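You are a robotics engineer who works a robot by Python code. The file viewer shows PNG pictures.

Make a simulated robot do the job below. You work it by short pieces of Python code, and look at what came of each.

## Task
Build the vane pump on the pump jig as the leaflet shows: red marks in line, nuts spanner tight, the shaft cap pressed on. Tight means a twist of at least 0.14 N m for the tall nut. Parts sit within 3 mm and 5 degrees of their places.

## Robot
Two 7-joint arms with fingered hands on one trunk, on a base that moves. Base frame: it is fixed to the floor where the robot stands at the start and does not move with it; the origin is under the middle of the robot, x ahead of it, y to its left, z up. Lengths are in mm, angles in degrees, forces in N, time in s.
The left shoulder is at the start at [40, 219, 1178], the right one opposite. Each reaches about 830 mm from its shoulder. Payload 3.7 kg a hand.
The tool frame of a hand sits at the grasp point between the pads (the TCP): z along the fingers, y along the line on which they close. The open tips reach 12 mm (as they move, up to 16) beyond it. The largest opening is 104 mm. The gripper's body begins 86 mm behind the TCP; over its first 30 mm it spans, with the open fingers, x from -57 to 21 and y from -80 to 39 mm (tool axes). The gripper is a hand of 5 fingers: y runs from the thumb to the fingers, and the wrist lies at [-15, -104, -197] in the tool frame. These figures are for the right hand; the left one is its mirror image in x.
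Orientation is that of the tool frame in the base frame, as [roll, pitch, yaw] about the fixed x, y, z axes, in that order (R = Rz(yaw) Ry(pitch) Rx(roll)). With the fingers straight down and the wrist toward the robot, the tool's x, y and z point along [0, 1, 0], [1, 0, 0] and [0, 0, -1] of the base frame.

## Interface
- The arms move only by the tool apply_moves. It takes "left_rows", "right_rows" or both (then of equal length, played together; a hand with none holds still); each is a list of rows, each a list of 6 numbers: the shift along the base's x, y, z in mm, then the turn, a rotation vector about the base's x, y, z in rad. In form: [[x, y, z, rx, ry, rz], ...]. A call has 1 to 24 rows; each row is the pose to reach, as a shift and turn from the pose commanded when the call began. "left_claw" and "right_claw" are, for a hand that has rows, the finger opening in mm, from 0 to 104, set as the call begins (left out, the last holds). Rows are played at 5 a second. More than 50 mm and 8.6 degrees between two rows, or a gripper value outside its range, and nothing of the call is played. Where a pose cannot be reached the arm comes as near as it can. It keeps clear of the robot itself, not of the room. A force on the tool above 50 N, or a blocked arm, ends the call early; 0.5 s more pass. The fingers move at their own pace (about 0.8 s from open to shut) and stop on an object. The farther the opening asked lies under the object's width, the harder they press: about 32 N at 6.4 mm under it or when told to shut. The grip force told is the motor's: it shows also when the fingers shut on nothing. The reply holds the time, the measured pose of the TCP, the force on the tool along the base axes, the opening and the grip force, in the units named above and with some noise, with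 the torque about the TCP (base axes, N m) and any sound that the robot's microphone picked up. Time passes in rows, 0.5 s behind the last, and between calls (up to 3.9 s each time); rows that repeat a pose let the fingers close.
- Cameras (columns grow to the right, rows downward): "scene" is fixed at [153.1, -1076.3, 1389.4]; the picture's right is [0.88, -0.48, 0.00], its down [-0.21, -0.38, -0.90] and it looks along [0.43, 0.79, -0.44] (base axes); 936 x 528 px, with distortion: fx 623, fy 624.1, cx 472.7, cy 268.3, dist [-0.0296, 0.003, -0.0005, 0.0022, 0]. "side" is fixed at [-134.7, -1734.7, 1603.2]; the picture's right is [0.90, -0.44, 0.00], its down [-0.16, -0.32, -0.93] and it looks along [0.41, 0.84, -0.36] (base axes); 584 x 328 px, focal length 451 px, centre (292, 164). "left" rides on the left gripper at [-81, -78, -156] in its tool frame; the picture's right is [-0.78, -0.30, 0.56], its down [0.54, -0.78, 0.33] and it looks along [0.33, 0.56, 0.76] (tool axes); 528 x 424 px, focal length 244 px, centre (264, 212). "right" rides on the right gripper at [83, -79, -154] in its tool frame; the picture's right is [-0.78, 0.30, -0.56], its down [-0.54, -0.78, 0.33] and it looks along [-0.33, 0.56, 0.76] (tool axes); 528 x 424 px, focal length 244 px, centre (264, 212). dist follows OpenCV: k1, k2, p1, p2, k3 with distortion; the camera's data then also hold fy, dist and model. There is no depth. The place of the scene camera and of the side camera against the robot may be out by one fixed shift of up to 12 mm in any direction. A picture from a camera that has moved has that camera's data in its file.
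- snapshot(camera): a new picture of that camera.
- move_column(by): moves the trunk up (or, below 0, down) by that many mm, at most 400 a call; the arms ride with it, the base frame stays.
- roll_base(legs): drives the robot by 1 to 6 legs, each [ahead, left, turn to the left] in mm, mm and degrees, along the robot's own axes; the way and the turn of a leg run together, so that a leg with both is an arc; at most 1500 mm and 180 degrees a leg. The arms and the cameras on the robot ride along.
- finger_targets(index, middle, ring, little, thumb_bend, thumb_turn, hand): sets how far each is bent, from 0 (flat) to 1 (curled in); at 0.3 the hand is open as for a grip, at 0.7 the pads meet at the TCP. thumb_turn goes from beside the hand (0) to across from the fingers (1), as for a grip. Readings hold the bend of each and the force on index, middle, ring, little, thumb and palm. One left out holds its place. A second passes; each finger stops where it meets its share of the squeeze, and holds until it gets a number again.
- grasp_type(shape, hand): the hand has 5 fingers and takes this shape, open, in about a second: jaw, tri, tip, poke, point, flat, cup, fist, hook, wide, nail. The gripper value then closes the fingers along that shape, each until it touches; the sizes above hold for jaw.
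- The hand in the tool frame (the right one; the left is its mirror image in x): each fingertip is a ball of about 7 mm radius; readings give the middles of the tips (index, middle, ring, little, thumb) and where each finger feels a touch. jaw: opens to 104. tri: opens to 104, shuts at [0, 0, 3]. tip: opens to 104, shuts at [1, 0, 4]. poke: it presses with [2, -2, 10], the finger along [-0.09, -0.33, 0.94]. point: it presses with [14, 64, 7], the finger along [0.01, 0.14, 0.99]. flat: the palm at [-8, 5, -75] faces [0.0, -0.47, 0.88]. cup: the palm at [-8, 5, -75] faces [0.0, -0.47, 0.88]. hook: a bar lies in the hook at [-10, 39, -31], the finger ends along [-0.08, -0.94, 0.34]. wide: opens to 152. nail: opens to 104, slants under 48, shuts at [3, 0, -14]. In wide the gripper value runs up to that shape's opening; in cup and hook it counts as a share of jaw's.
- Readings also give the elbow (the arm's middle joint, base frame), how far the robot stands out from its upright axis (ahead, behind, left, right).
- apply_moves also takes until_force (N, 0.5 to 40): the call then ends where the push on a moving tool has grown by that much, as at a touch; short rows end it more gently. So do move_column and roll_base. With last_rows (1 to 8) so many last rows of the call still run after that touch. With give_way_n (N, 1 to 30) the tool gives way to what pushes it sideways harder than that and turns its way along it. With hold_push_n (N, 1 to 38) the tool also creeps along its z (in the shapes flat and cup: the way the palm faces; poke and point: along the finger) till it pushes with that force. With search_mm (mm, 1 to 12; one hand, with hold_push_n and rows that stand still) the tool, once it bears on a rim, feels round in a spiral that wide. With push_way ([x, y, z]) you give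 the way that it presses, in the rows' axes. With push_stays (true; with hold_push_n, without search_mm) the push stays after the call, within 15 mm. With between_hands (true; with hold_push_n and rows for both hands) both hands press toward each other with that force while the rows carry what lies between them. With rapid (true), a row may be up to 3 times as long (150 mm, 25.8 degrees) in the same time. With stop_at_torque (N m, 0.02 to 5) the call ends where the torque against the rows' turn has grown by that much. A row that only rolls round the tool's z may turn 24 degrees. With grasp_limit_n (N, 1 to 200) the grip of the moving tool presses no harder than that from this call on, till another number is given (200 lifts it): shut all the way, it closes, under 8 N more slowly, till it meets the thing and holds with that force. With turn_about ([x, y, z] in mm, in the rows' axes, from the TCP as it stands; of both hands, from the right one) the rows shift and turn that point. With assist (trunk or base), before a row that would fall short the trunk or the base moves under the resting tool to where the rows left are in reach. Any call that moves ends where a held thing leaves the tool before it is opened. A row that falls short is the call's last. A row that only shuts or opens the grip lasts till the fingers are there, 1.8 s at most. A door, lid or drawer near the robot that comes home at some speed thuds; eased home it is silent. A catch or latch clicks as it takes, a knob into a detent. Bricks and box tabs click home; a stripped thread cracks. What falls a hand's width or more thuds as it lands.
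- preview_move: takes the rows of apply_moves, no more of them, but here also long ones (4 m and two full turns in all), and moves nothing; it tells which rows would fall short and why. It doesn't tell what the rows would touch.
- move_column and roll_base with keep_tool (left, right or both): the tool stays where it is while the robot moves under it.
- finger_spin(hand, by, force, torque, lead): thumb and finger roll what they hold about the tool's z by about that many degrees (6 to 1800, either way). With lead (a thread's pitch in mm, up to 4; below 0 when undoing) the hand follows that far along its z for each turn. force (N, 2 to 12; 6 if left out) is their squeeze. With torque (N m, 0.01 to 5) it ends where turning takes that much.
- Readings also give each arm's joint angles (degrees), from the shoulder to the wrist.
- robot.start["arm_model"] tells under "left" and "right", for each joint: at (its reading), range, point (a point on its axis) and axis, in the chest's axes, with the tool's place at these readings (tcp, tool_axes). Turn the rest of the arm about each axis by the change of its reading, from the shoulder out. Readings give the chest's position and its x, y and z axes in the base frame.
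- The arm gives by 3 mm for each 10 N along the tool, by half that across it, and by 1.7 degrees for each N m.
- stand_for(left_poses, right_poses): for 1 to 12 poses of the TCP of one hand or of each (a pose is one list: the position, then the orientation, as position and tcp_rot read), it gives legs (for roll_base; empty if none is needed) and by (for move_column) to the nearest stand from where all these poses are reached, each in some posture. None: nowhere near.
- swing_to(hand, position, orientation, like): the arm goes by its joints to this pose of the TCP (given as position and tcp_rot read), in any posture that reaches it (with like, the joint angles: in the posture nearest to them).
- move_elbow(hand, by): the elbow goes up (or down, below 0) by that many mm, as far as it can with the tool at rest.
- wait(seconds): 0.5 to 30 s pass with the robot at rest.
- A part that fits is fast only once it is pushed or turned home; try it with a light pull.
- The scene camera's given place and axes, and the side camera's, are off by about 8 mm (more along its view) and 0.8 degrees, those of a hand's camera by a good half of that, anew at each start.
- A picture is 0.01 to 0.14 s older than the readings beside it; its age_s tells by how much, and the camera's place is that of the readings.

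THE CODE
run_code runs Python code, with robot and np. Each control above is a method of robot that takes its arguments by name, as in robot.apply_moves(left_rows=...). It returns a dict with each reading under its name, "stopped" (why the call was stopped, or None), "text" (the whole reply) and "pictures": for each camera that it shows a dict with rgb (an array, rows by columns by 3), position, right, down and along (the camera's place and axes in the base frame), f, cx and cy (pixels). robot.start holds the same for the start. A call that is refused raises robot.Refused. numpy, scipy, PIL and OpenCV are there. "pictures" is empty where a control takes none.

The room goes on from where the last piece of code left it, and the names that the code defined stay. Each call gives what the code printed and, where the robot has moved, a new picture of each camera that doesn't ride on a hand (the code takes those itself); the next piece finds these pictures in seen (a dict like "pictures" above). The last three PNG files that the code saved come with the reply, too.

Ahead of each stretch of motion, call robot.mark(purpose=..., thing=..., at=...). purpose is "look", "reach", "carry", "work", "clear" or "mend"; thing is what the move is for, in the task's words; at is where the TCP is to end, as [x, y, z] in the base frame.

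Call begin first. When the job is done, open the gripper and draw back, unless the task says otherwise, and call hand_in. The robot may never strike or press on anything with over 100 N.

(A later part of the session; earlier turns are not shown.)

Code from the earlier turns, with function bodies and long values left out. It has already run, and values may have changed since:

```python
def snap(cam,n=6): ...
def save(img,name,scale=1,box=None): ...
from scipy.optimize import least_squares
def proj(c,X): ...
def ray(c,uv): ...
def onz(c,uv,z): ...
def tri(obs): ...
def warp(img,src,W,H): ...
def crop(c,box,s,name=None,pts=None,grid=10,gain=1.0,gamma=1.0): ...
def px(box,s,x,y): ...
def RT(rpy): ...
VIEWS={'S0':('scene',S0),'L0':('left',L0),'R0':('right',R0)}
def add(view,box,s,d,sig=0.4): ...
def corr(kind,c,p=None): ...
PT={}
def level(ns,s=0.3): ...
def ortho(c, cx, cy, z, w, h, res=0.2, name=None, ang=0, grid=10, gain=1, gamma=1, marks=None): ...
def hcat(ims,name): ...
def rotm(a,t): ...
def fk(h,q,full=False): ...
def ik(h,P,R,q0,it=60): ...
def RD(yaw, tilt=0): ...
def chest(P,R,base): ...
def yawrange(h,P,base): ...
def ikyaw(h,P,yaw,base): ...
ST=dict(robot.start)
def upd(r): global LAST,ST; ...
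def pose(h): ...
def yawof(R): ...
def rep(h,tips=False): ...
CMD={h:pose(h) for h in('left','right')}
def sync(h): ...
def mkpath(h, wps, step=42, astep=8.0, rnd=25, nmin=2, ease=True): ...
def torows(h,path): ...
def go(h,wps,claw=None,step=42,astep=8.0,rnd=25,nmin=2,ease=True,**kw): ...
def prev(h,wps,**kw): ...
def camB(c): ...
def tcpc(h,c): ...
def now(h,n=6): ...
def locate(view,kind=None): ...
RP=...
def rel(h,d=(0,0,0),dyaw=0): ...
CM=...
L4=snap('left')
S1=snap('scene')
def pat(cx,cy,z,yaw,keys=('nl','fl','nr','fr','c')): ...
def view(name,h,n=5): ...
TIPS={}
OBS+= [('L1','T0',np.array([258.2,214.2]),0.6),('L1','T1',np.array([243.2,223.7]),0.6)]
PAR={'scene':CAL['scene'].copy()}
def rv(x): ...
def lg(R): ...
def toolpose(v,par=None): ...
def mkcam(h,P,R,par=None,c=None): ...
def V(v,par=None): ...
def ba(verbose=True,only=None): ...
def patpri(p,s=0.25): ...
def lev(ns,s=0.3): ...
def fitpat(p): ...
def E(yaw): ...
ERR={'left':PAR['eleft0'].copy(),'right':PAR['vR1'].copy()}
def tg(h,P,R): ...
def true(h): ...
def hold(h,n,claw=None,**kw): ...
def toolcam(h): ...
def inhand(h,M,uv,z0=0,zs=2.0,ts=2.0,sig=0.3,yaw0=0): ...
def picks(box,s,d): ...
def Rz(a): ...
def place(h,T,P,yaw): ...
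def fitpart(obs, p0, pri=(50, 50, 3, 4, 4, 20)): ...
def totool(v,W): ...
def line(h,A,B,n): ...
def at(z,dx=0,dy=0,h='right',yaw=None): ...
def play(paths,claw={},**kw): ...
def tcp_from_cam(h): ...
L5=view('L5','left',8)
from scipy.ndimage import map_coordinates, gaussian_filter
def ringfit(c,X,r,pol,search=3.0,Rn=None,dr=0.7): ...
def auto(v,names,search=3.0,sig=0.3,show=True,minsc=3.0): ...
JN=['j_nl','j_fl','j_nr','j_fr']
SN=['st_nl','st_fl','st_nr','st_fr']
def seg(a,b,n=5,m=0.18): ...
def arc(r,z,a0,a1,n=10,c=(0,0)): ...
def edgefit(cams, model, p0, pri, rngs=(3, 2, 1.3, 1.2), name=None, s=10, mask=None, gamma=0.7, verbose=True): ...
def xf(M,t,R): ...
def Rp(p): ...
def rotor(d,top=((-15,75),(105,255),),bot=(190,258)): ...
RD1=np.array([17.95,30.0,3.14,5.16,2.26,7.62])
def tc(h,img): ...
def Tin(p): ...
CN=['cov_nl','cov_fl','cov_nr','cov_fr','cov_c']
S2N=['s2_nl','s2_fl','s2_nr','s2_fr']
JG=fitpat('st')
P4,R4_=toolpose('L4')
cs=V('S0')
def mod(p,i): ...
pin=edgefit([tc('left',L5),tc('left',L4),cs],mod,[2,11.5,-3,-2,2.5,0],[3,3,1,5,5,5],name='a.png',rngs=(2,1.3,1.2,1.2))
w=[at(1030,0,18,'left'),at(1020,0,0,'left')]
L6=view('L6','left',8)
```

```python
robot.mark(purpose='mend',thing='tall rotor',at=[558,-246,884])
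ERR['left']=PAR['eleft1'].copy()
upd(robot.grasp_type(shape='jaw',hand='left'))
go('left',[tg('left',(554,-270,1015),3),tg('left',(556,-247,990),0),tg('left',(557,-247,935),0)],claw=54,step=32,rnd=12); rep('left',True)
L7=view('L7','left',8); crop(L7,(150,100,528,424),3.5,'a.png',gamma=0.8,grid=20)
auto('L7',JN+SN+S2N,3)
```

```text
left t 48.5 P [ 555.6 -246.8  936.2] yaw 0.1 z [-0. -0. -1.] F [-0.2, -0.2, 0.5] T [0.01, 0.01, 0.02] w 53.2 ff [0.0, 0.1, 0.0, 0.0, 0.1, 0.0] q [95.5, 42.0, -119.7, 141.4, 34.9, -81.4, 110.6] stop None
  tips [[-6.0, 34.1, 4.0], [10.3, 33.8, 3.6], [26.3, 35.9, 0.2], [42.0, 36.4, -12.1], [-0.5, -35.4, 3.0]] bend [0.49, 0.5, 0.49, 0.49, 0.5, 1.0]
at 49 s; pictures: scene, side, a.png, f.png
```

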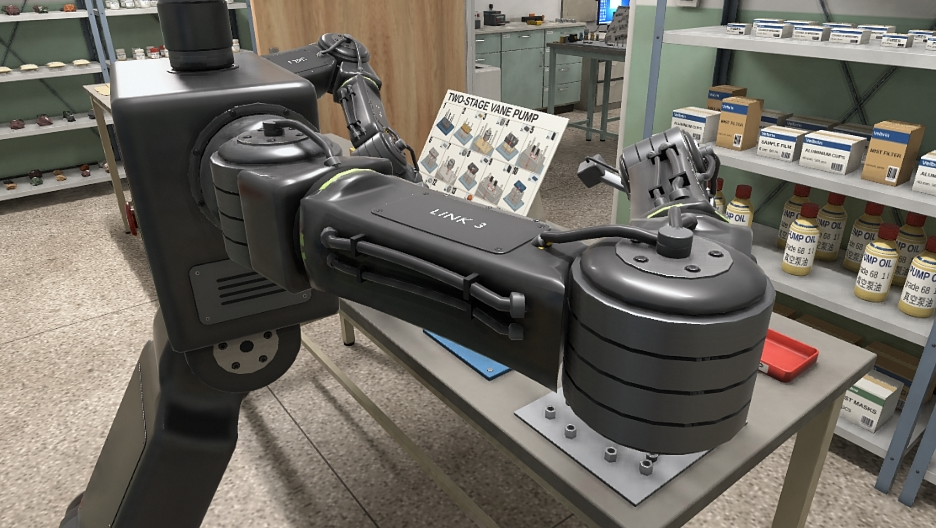

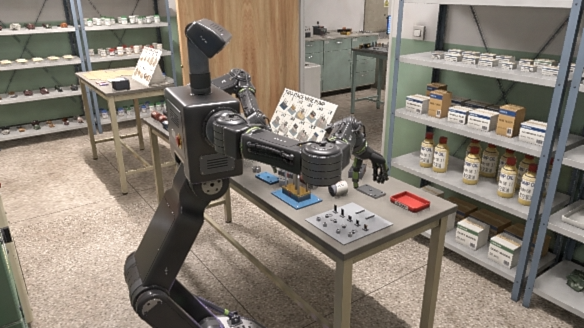

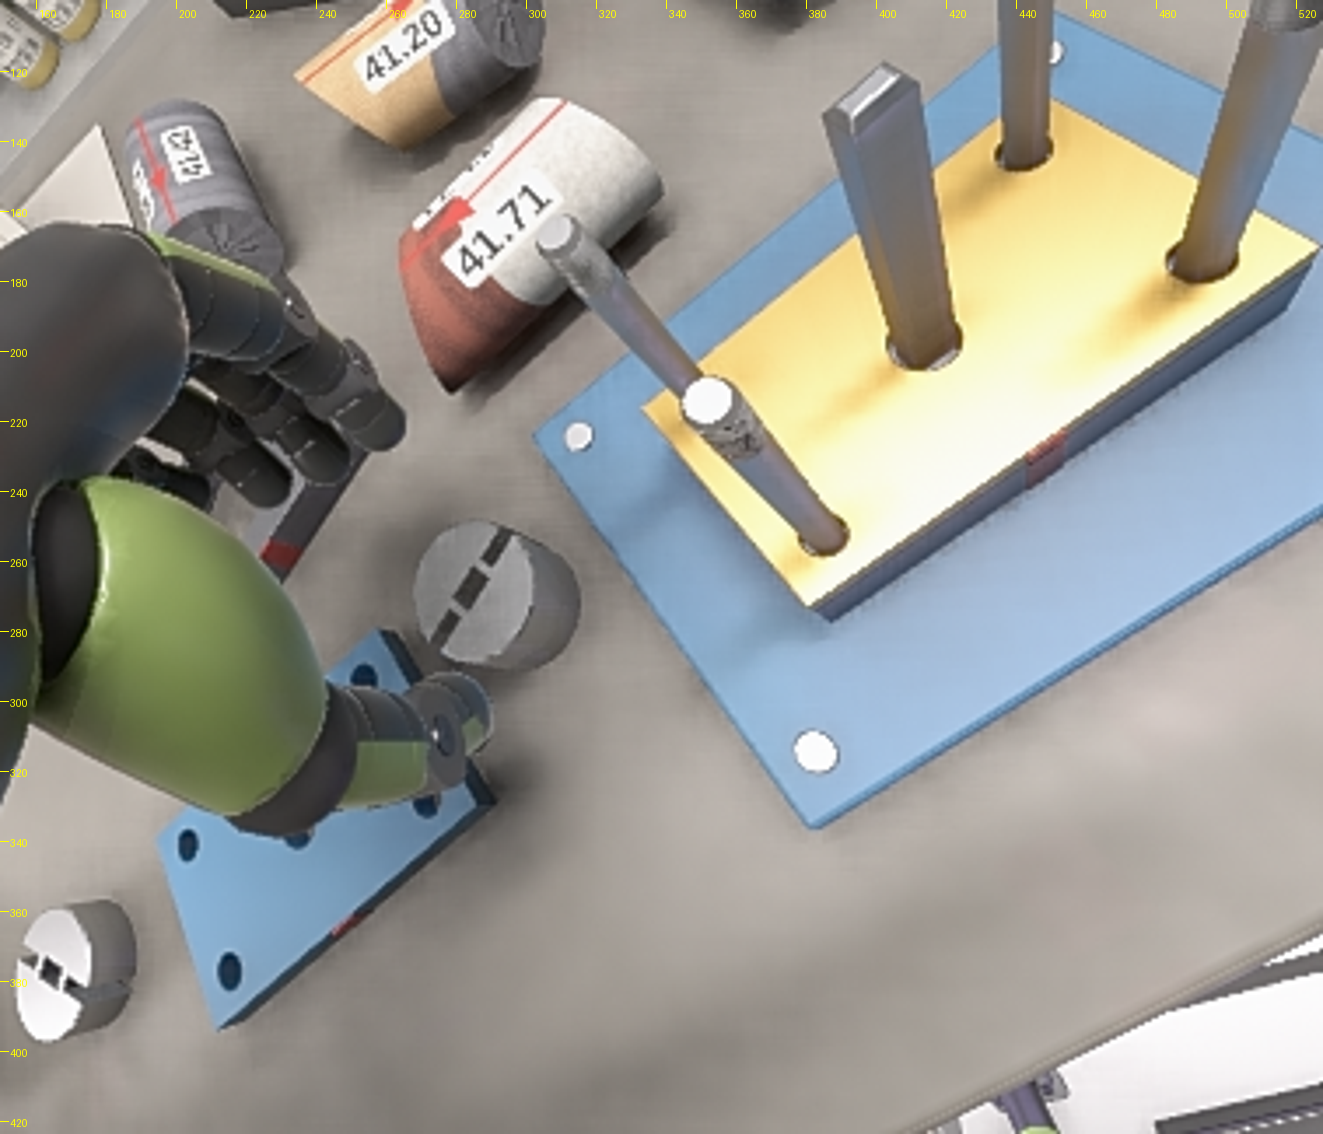

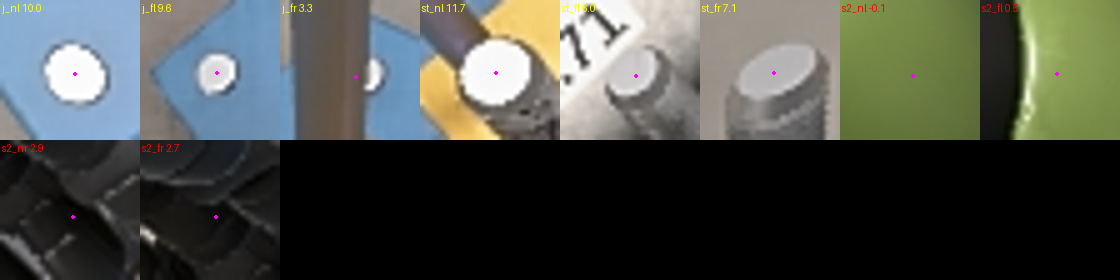

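```python
def drop(v,*ns): OBS[:]=[o for o in OBS if not(o[0]==v and o[1] in ns)]
drop('L7','j_fr','st_fl')
add('L7',(150,100),3.5,dict(r2=(51,972),shaft=(863,92)),0.4)
ba(only=['L7']); JG=fitpat('st'); print(JG,PT['shaft'],PT['r2'])
X=onz(V('L7'),px((150,100),3.5,472,589),889); print(X)
def rotor2(d,tops,bot,extra=()):
    r,H,hx,hy,sx,sy=d
    L=[seg((hx,hy,0),(hx,-hy,0)),seg((-hx,hy,0),(-hx,-hy,0)),seg((hx,hy,0),(-hx,hy,0),3,.3),seg((hx,-hy,0),(-hx,-hy,0),3,.3),
       seg((sx,-sy,0),(sx,-r,0)),seg((-sx,-sy,0),(-sx,-r,0)),seg((sx,sy,0),(sx,r-2,0),4),seg((-sx,sy,0),(-sx,r-2,0),4),seg((sx,-sy,0),(-sx,-sy,0),2,.35),seg((sx,sy,0),(-sx,sy,0),2,.35)]
    return np.vstack(L+[arc(r,0,a,b,12) for a,b in tops]+[arc(r,-H,*b,14) for b in bot]+list(extra))
p=edgefit([V('L7')],lambda p,i:xf(rotor2(RD1,((-70,70),(110,150)),[(140,250)]),p[:3],Rp(p)),[*X,0,0,33],[3,3,.7,.01,.01,10],name='a.png')
```

```text
cost 194.5
  scene [-1.37  7.94  1.41  0.3  -0.26  0.42]
  mleft [-1.35  2.39  4.26 -0.3  -0.12 -0.13]
  mright [-7.45  2.52 -2.82  0.17 -0.04  0.23]
  eleft0 [-0.34  0.99  0.96 -0.15  0.02 -0.11]
  eright1 [-1.49  0.06  1.51 -0.08 -0.07 -0.1 ]
  eright0 [-1.04 -0.33  0.82 -0.   -0.03 -0.02]
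  eleft1 [-1.65 -0.98  0.45 -0.21  0.29  0.23]
  eleft50 [-0.41  1.22 -0.33 -0.03  0.14 -0.11]
  vL7 [-2.23 -0.75  0.74 -0.17  0.31  0.26]
   S0 rms 0.23 {'r1': [-1.0, 0.0]}
   R0 rms 0.28 {'mat_nl': [-0.9, 0.4]}
   R2 rms 0.31 {'T2': [-1.0, 0.1]}
   L7 rms 0.25 {}
[ 554.84 -359.86  979.72    9.11] [ 554.82 -359.76  981.57] [520.03 -51.37 878.1 ]
[ 558.55 -241.56  889.  ]
edgefit [ 558.65 -241.28  889.1    -0.      0.     29.95] 
   sd [0.18 0.21 0.46 0.01 0.01 0.37] rms px 0.29
at 49 s; pictures: a.png
```

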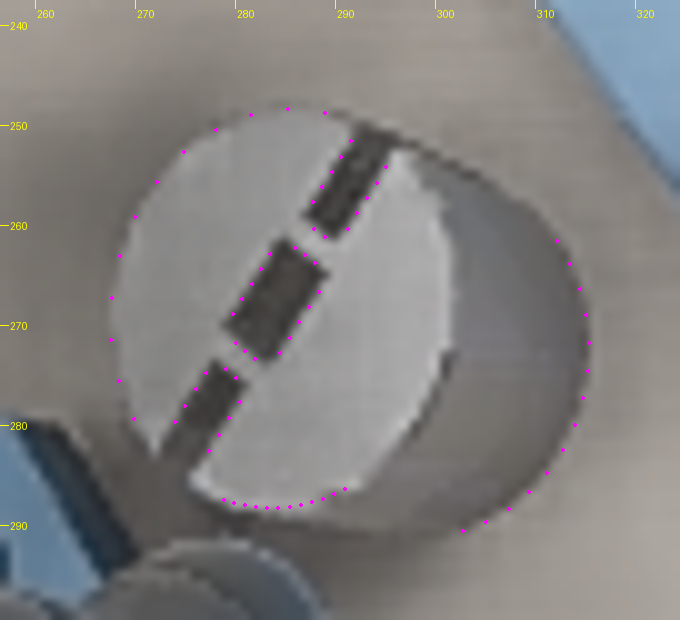

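```python
ERR['left']=PAR['vL7'].copy()
e1,e2=E(8); G=np.array([p[0],p[1],882.7])-2.0*e2-0.4*e1
go('left',[tg('left',G+[0,0,28],8),tg('left',G,8)],step=22,rnd=10); rep('left')
L8=view('L8','left',5)
hold('left',1,claw=28,grasp_limit_n=15); rep('left',True)
L9=view('L9','left',5)
hcat([crop(L8,(200,190,320,320),7,gamma=.7),crop(L9,(200,190,320,320),7,gamma=.7)],'a.png')
```

```text
left t 49.7 P [ 557.1 -243.8  882.1] yaw 7.9 z [-0.  0. -1.] F [0.2, 0.0, 0.2] T [0.01, 0.01, 0.0] w 53.0 ff [0.0, 0.0, 0.0, 0.0, 0.0, 0.0] q [85.9, 37.8, -122.1, 135.0, 27.6, -85.1, 119.4] stop None
left t 51.0 P [ 557.5 -243.5  882.1] yaw 7.9 z [-0.  0. -1.] F [-0.5, 0.1, 0.0] T [-0.03, -0.04, -0.02] w 31.2 ff [7.9, 4.8, 0.0, 0.0, 11.9, 0.0] q [85.9, 37.8, -122.2, 134.9, 27.5, -85.1, 119.3] stop None
  tips [[-6.4, 22.4, 4.5], [10.1, 23.2, 5.2], [26.8, 18.6, -0.1], [43.5, 20.1, -11.6], [-0.3, -21.9, 2.8]] bend [0.58, 0.58, 0.62, 0.62, 0.58, 1.0]
at 51 s; pictures: scene, side, a.png
```

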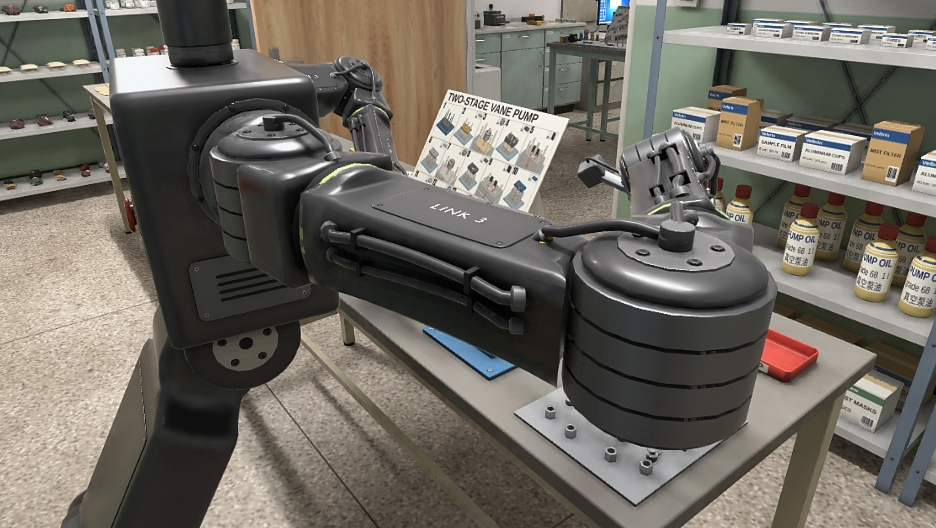

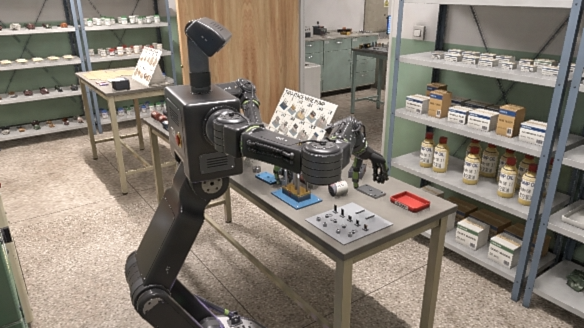

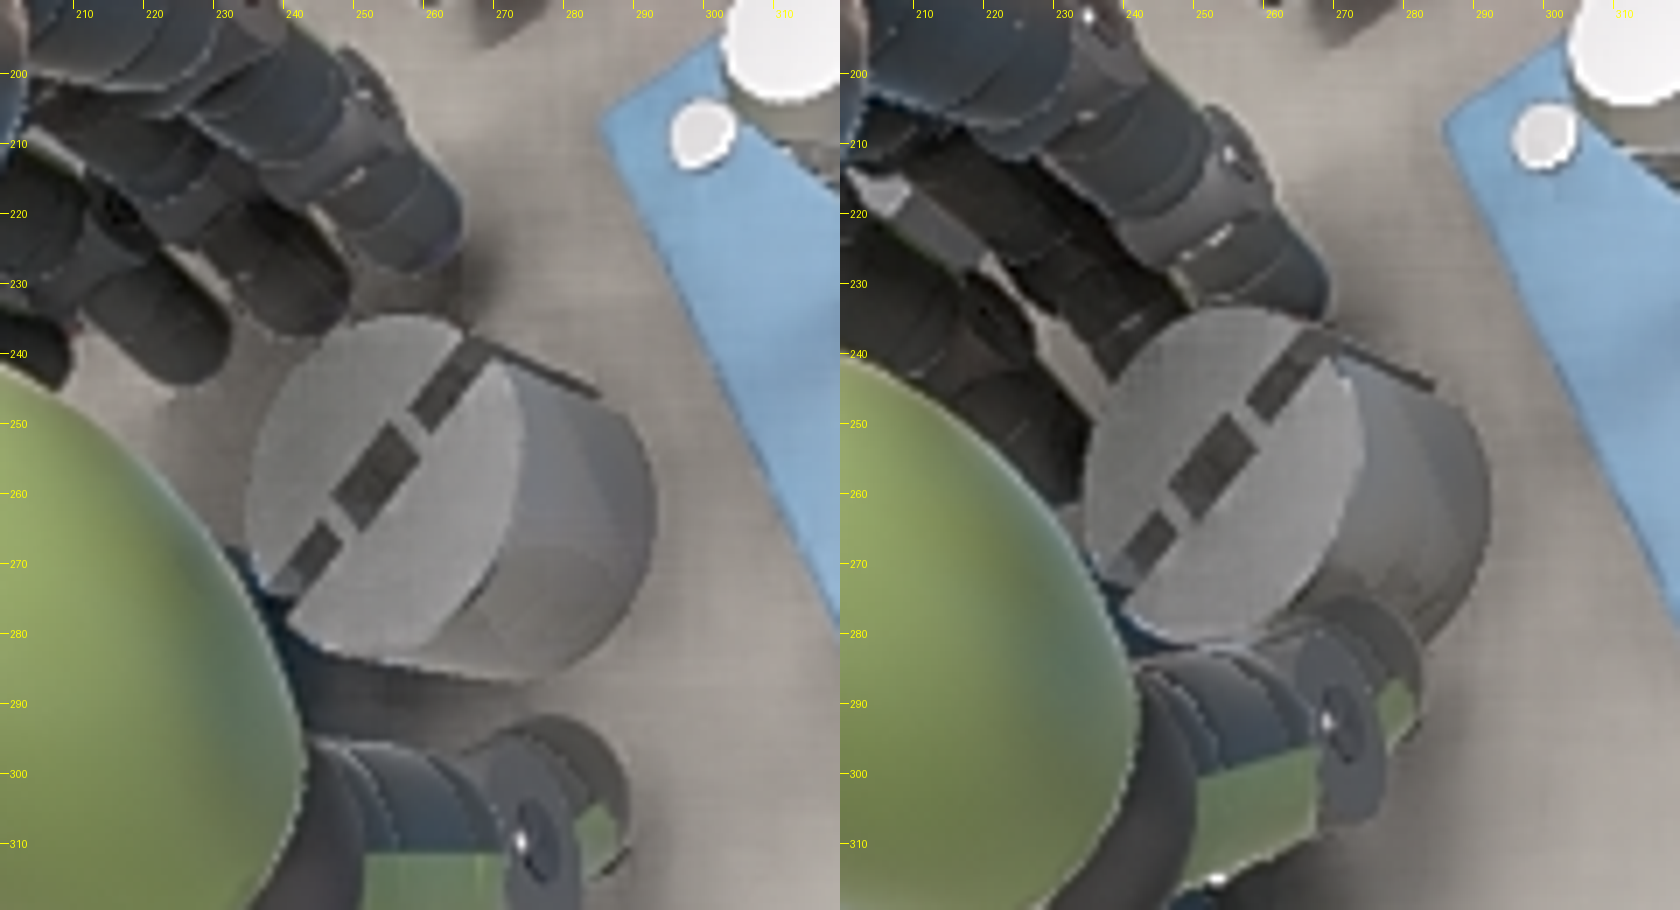

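```python
mod=lambda p,i:xf(rotor2(RD1,((-60,-20),(10,70),(110,150)),[(190,255)]),*Tin(p))
pin0=edgefit([tc('left',L9)],mod,[2.5,1.5,-6.4,0,0,22],[3,3,.4,.3,.3,5],name='a.png')
T=Tin(pin0)
robot.mark(purpose='carry',thing='tall rotor',at=[555,-362,917])
w=[rel('left',(0,0,120)),at(1030,0,55,'left'),at(1030,0,15,'left'),at(1020,0,0,'left')]
w=[rel('left',(0,0,136)),at(1030,0,20,'left'),at(1020,0,0,'left')]
prev('left',w+[at(924,h='left')])
go('left',w,step=36,rnd=18); rep('left',True)
L10=view('L10','left',8); crop(L10,(200,170,440,360),5.5,'b.png',gamma=0.8)
auto('L10',JN+SN,3)
```

```text
edgefit [ 2.84  1.68 -6.08 -0.11 -0.13 21.19] 
   sd [0.18 0.16 0.29 0.27 0.25 0.37] rms px 0.21
10 rows: every row is in reach
left fingertips at the last pose, as now bent (base frame): [[574.0, -372.0, 914.0], [577.0, -356.0, 914.0], [576.0, -339.0, 918.0], [581.0, -324.0, 930.0], [531.0, -357.0, 916.0]]
left t 53.2 P [ 552.7 -361.6 1014.1] yaw -12.1 z [-0.01  0.   -1.  ] F [0.3, 0.0, -1.4] T [-0.03, 0.0, -0.02] w 30.6 ff [7.1, 4.4, 0.0, 0.0, 11.1, 0.0] q [102.4, 23.0, -103.9, 134.8, 55.2, -83.3, 104.8] stop None
  tips [[-6.7, 22.2, 4.1], [10.1, 23.2, 5.2], [26.8, 18.6, -0.1], [43.5, 20.1, -11.6], [0.0, -22.0, 3.5]] bend [0.58, 0.58, 0.62, 0.62, 0.59, 1.0]
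at 53 s; pictures: scene, side, a.png, b.png, f.png
```

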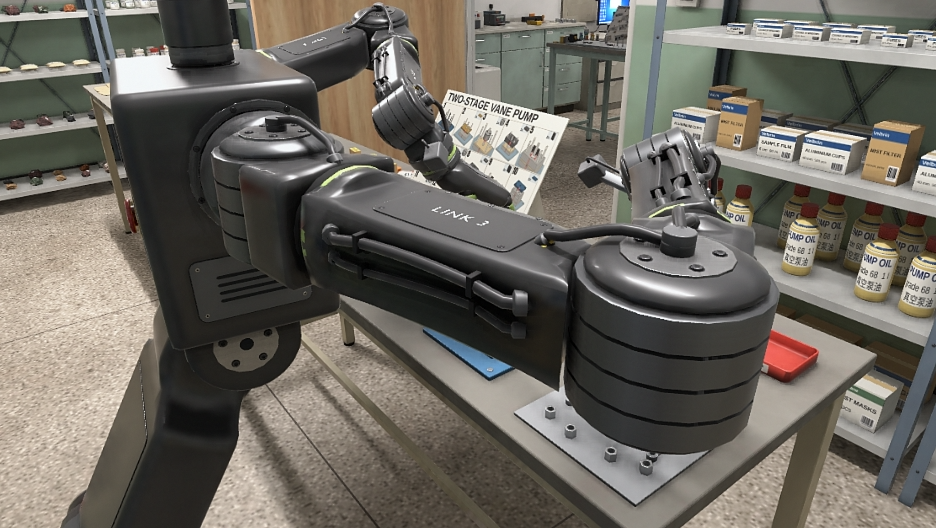

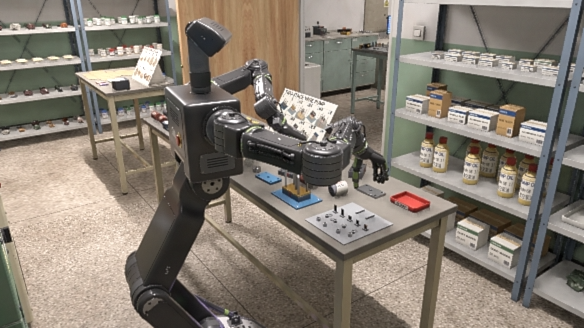

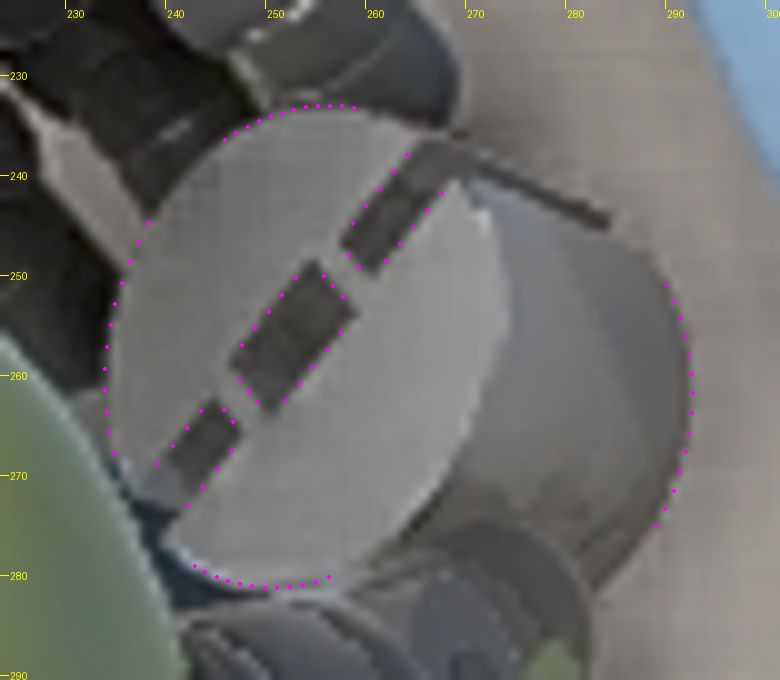

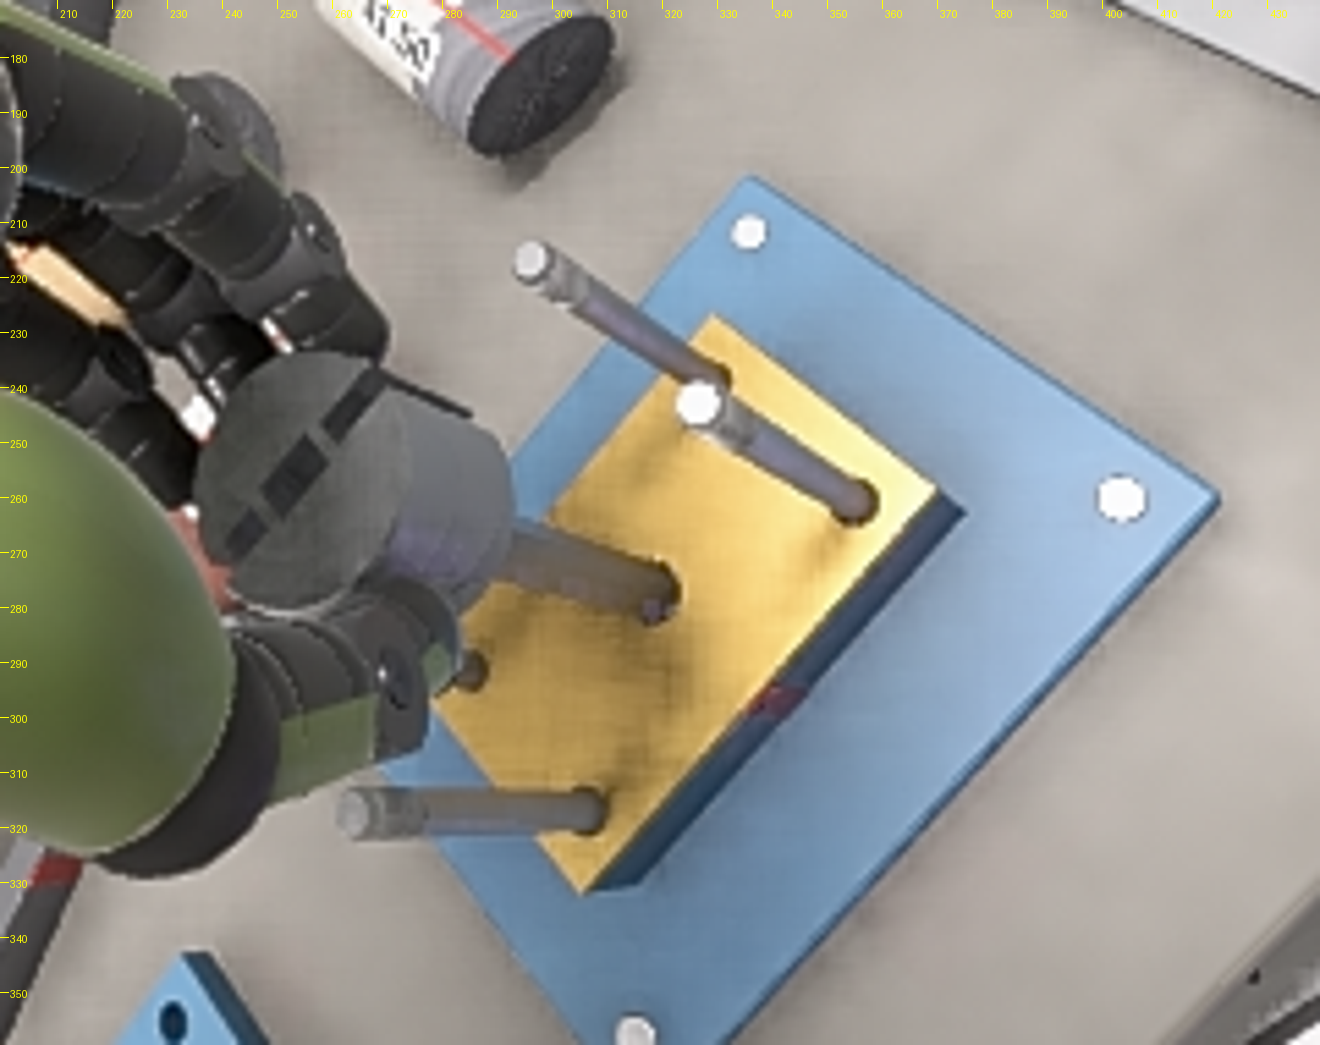

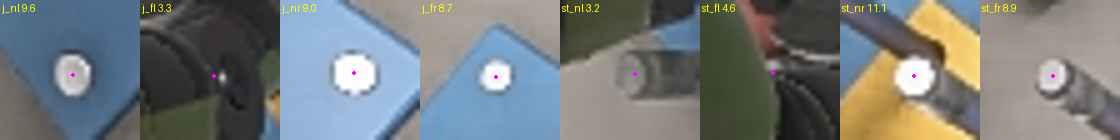

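```python
drop('L10','j_fl','st_fl')
ba(only=['L10']); JG=fitpat('st'); print(JG)
mod=lambda p,i:xf(rotor2(RD1,((-60,-20),(10,70),(110,150)),[(190,255)]),*Tin(p))
pin=edgefit([tc('left',L10)],mod,pin0,[3,3,.3,3,3,5],name='a.png')
ERR['left']=PAR['vL10'].copy(); T=Tin(pin)
A=at(1020,h='left'); print(A[0]-CMD['left'][0],lg(A[1]@CMD['left'][1].T))
```

```text
cost 203.4
  scene [-1.24  8.03  1.45  0.3  -0.27  0.42]
  mleft [-1.42  2.37  4.15 -0.31 -0.13 -0.12]
  mright [-7.49  2.5  -2.84  0.17 -0.05  0.23]
  eleft0 [-0.36  1.04  0.95 -0.15  0.02 -0.11]
  eright1 [-1.54  0.06  1.49 -0.08 -0.07 -0.1 ]
  eright0 [-1.05 -0.36  0.81 -0.   -0.03 -0.02]
  eleft1 [-1.68 -0.79  0.49 -0.17  0.31  0.23]
  eleft50 [-0.44  1.28 -0.34 -0.03  0.14 -0.11]
  vL10 [-1.77 -0.38  0.8  -0.08  0.37  0.22]
   S0 rms 0.23 {'r1': [-1.0, 0.0]}
   R2 rms 0.31 {'T2': [-1.0, 0.1]}
   L10 rms 0.20 {}
[ 554.79 -359.86  979.72    9.14]
edgefit [ 3.22  2.48 -4.74 -0.58  0.66 20.26] 
   sd [0.26 0.23 0.42 0.48 0.41 0.47] rms px 0.29
[-1.26 -0.58  1.22] [ 0.48 -0.79  1.  ]
at 53 s; pictures: a.png
```

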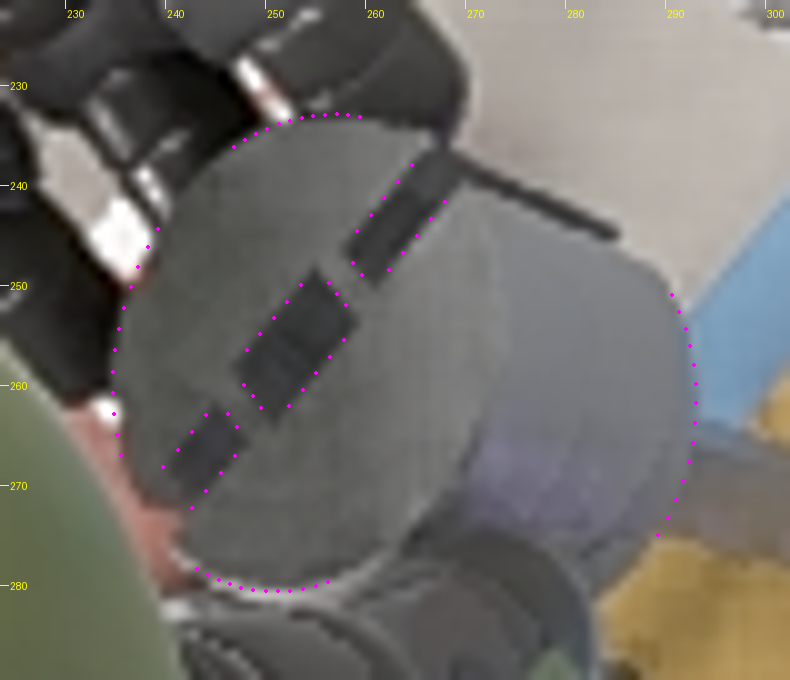

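```python
import inspect
_ls=least_squares
def robust(r): return np.sign(r)*np.sqrt(2*(np.sqrt(1+r*r)-1))
def edgefit(cams,model,p0,pri,rngs=(3,2,1.3,1.2),name=None,s=10,gamma=0.7,verbose=True,sig=0.4):
    p0=np.array(p0,float);p=p0.copy();pri=np.array(pri,float)
    ims=[gaussian_filter(255*(np.clip(c['rgb'],0,255)/255)**gamma,(0.5,0.5,0)) for c in cams]
    for rg in rngs:
        data=[]
        for i,c in enumerate(cams):
            M=model(p,i);u=proj(c,M[:,:3]);t=proj(c,M[:,:3]+0.1*M[:,3:])-u;t/=np.linalg.norm(t,axis=1)[:,None];n=np.stack([-t[:,1],t[:,0]],1)
            ks=np.arange(-rg,rg+1e-6,0.05)
            def smp(o,w): q=u[:,None]+(ks[None,:,None]+o)*n[:,None]+w*t[:,None]; return np.stack([map_coordinates(ims[i][...,ch],[q[...,1],q[...,0]],order=3,mode='nearest',prefilter=False) for ch in range(3)],-1)
            G=np.linalg.norm(sum(smp(.5,w)-smp(-.5,w) for w in(-.7,0,.7))/3,axis=-1)
            j=(G*np.exp(-ks**2/(2*(1.2*rg)**2))).argmax(1); ar=np.arange(len(j))
            for _ in range(12): j=np.clip(j+np.sign(G[ar,np.clip(j+1,0,len(ks)-1)]-G[ar,np.clip(j-1,0,len(ks)-1)]).astype(int),0,len(ks)-1)
            g=G[ar,j]; w=np.clip(g/14,0,1)*((j>1)&(j<len(ks)-2))*(g>3)
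            data.append((u+ks[j][:,None]*n,n,w))
        def f(q): return np.concatenate([robust(((proj(c,model(q,i)[:,:3])-d[0])*d[1]).sum(1)*d[2]/sig) for i,(c,d) in enumerate(zip(cams,data))]+[(q-p0)/pri])
        sl=least_squares(f,p,x_scale=np.minimum(pri,1));p=sl.x
    sd=np.sqrt(np.diag(np.linalg.inv(sl.jac.T@sl.jac)))
    if verbose: print('edgefit',p,'\n   sd',sd,'rms px %.2f'%(sig*np.sqrt(np.mean(sl.fun[:-len(p)]**2))))
    if name:
        out=[]
        for i,c in enumerate(cams):
            u=proj(c,model(p,i)[:,:3]);lo=(u.min(0)-10).astype(int);hi=(u.max(0)+10).astype(int); ss=max(2,min(s,int(900/max(hi-lo))))
            out.append(crop(c,(lo[0],lo[1],hi[0],hi[1]),ss,pts=u,gamma=gamma))
        hcat(out,name)
    return p
pin=edgefit([tc('left',L10)],mod,[*pin0[:2],-5.9,0,0,21],[3,3,.1,2,2,1])
T=Tin(pin); h='left'
p=line(h,CMD[h],at(1016,h=h),2)+line(h,at(1016,h=h),at(1004,h=h),6)+line(h,at(1004,h=h),at(922.5,h=h),14)
play({h:p},until_force=3); rep(h,True); print(CMD[h][0],p[-1][0])
L11=view('L11','left',5); crop(L11,(150,120,440,400),4,'b.png',gamma=0.8)
```

```text
edgefit [ 2.55  1.93 -5.84  0.33  0.98 20.85] 
   sd [0.11 0.08 0.1  0.46 0.47 0.48] rms px 0.29
ENDED EARLY stopped in row 22 (left hand): the force on the tool changed by as much as was asked; the commanded pose now lies on the row's line, as far along as the tool got
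left t 58.9 P [ 551.8 -362.3  919.8] yaw -11.7 z [ 0.02 -0.   -1.  ] F [0.3, 0.3, -1.1] T [0.03, 0.03, -0.01] w 31.1 ff [7.1, 5.0, 0.0, 0.0, 11.5, 0.0] q [90.6, 19.6, -116.3, 131.1, 35.2, -82.2, 112.0] stop stopped in row 22 (left hand): the force on the tool changed by as much as was asked; the commanded pose now lies on the row's line, as far along as the tool got
  tips [[-6.7, 22.2, 4.1], [10.9, 24.7, 4.4], [26.8, 18.6, -0.1], [43.5, 20.1, -11.6], [-0.6, -21.6, 1.8]] bend [0.58, 0.57, 0.62, 0.62, 0.58, 1.0]
[ 554.25 -361.61  919.17] [ 554.25 -361.61  915.83]
at 59 s; pictures: scene, side, b.png
```

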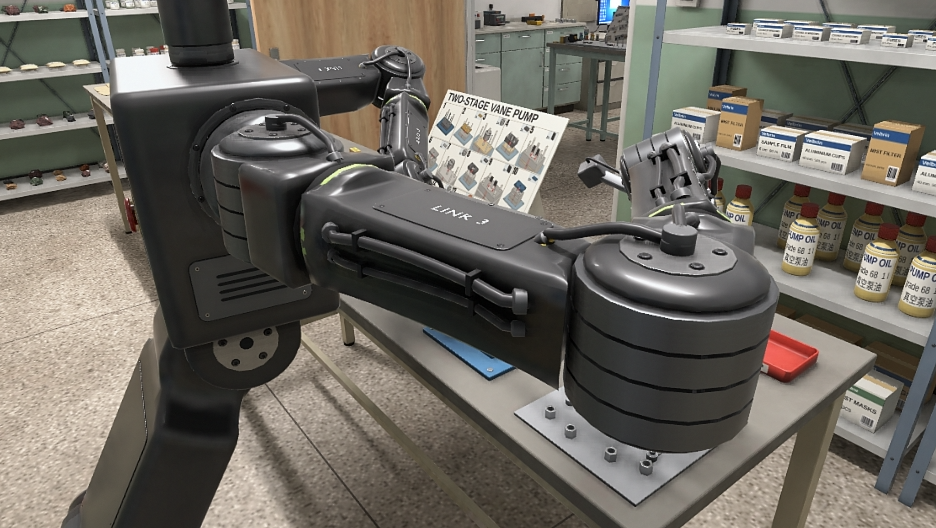

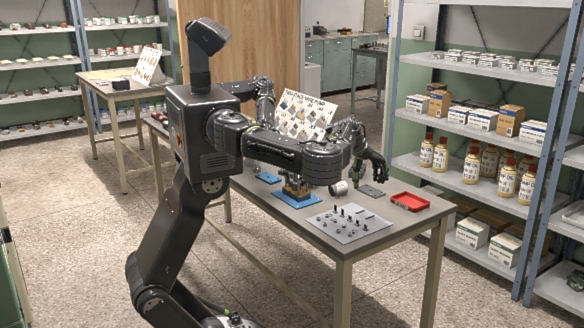

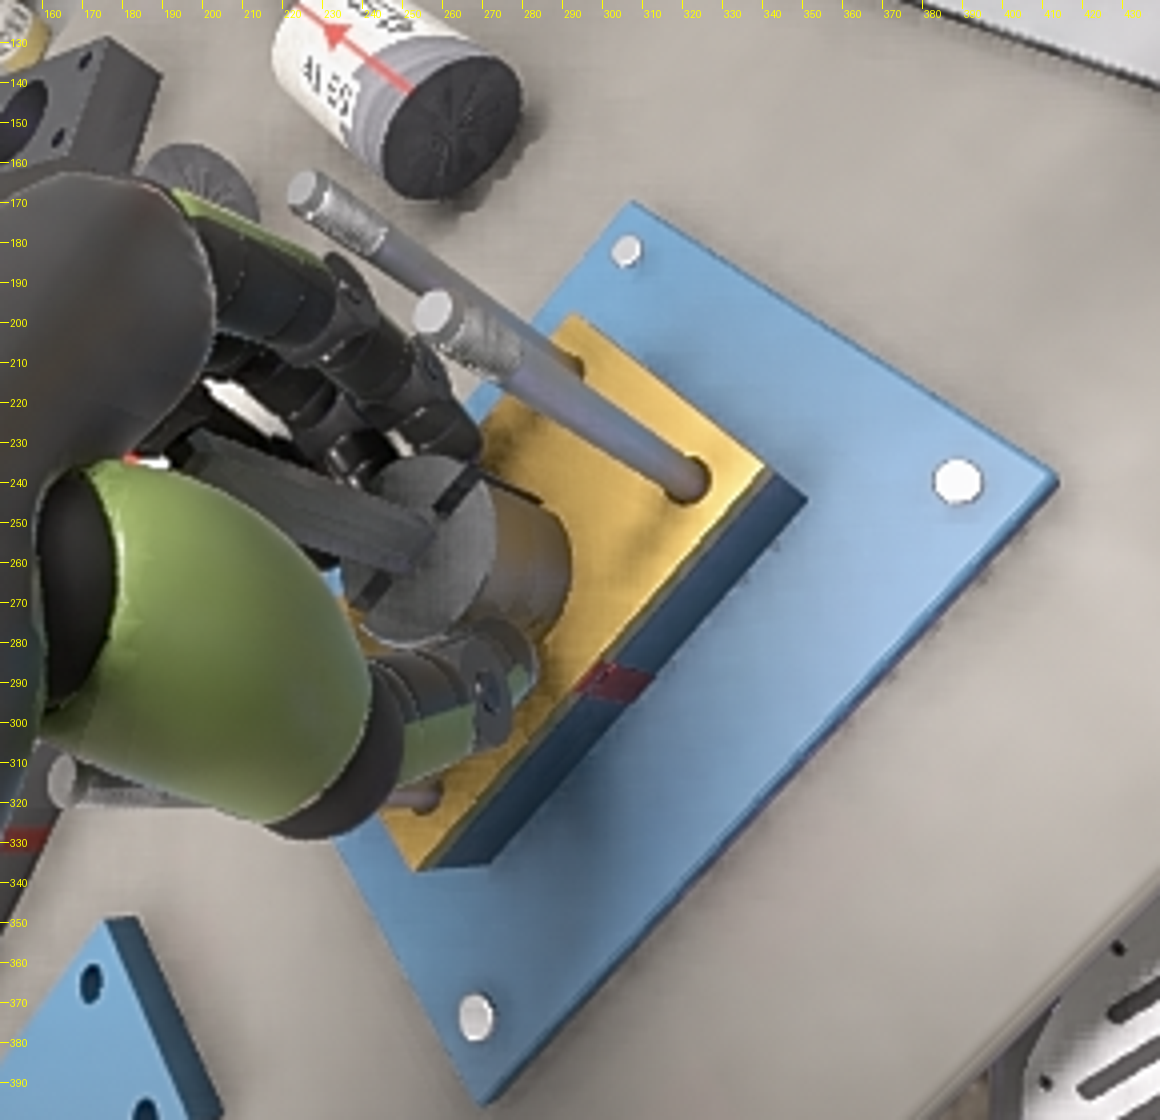

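```python
X=np.array([PT['s1_'+k] for k in 'abde']); C1=X.mean(0); d=(X[1]-X[0]+X[3]-X[2])/2; l=(X[0]-X[2]+X[1]-X[3])/2
y1=np.degrees(np.arctan2(l[1],l[0]))-90; print(C1,np.degrees(np.arctan2(d[1],d[0])),y1,np.linalg.norm(d),np.linalg.norm(l))
def RL(yaw,lean=0,pitch=0): # lean>0: wrist toward tool +x ; pitch>0: wrist toward tool -y (back)
    return RD(yaw)@rv([0,-lean,0])@rv([-pitch,0,0])
print(RL(0,-8)@[0,0,-1],RL(0,0,8)@[0,0,-1])
h='left'; G=C1+[0,0,-9]; Rg=RL(y1,-8)
w=[rel(h,(0,0,95)),tg(h,(760,-300,1010),RL(-35,-6)),tg(h,G+[0,0,60],Rg)]
prev(h,w); prev(h,w+[tg(h,G,Rg)])
prev(h,w+[tg(h,G,Rg),tg(h,G+[-10,-5,90],Rg),tg(h,(720,-330,1025),RL(-100,-8)),tg(h,(555,-360,1025),RL(-171,-8)),tg(h,(555,-360,915),RL(-171,-8))])
base=(200,-378.5,0,1224)
for P,R in[(G,Rg),(G+[0,0,60],Rg)]:
    q,e,m=ik('left',*chest(P,R,base),ST['left_joint angles'],100); p_,r_,ps,ax=fk('left',q,True); print(q,e,ps[3]+[200,-378.5,1224],ps[5]+[200,-378.5,1224],ax[5])
print(PT['lf_tr'],PT['lf_tl'])
```

```text
[ 888.7  -271.77  890.24] -44.383862200307306 -44.47277410761828 38.039692415989386 81.85283902250649
[ 0.   -0.14  0.99] [-0.14  0.    0.99]
13 rows: every row is in reach
left fingertips at the last pose, as now bent (base frame): [[900.0, -292.0, 935.0], [913.0, -280.0, 938.0], [920.0, -265.0, 944.0], [931.0, -256.0, 958.0], [873.0, -257.0, 938.0]]
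14 rows: every row is in reach
left fingertips at the last pose, as now bent (base frame): [[900.0, -292.0, 875.0], [913.0, -280.0, 878.0], [920.0, -265.0, 884.0], [931.0, -256.0, 898.0], [873.0, -257.0, 878.0]]
35 rows: every row is in reach
left fingertips at the last pose, as now bent (base frame): [[531.0, -357.0, 909.0], [533.0, -375.0, 911.0], [541.0, -389.0, 917.0], [541.0, -403.0, 931.0], [575.0, -356.0, 912.0]]
[ 69.79  13.25 -72.25  39.73  75.42 -45.89 -25.91] 2.955566730462822e-13 [ 534.61 -102.83 1121.98] [ 805.37 -207.58 1078.65] [-0.4  -0.91  0.14]
[ 74.99  16.59 -73.27  47.    75.4  -51.58 -20.23] 2.908376285143778e-13 [ 539.01  -84.74 1149.78] [ 805.37 -207.58 1138.65] [-0.47 -0.88  0.08]
[ 875.1  -118.23 1125.34] [ 828.02  301.79 1123.56]
at 59 s; pictures: scene, side
```

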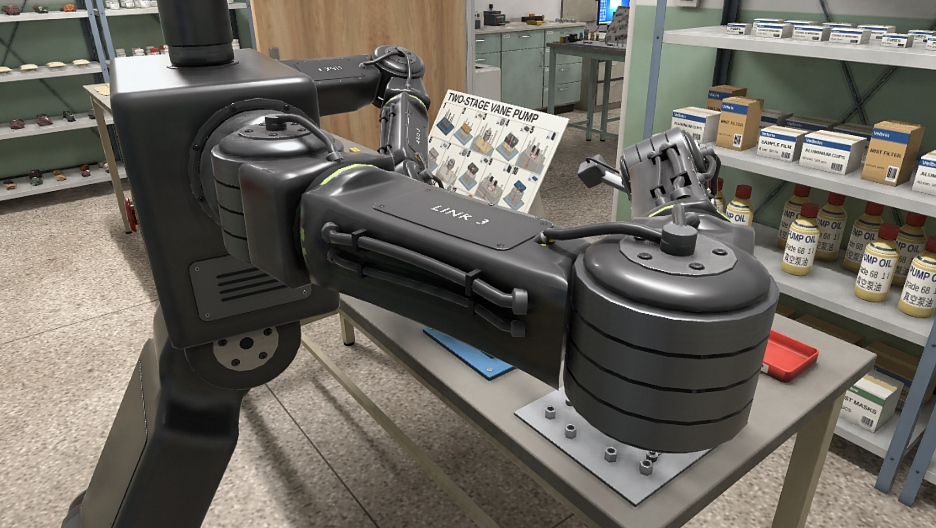

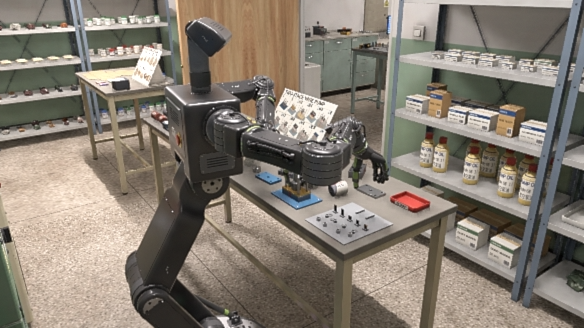

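```python
robot.mark(purpose='clear',thing='tall rotor',at=[553,-362,1015])
pth=[CMD[h]]*2+mkpath(h,w,step=42,rnd=20)
play({h:pth[:5]},{h:76})
robot.mark(purpose='reach',thing='thick stator',at=list(map(float,G)))
play({h:pth[5:]}); rep(h,True); print(ST['left_elbow'],ST['chest position'])
L12=view('L12','left',8); crop(L12,(0,0,528,424),2.5,'a.png',gamma=0.7,grid=20)
S1N=['s1_a','s1_b','s1_d','s1_e']
auto('L12',S1N,4,minsc=2)
```

```text
left t 63.8 P [ 889.4 -270.7  940.4] yaw -44.4 z [ 0.1   0.11 -0.99] F [0.0, 0.5, 0.0] T [0.01, 0.01, 0.01] w 74.1 ff [0.0, 0.0, 0.0, 0.0, 0.0, 0.0] q [84.8, 17.8, -99.6, 48.1, 96.8, -40.5, -18.5] stop None
  tips [[-6.2, 45.0, 4.7], [11.0, 45.5, 4.2], [27.5, 46.1, 0.4], [42.6, 46.8, -14.6], [-0.1, -46.1, 2.5]] bend [0.41, 0.4, 0.41, 0.41, 0.42, 0.99]
[542.7, -78.8, 1197.2] [201.0, -377.8, 1227.2]
at 64 s; pictures: scene, side, a.png, f.png
```

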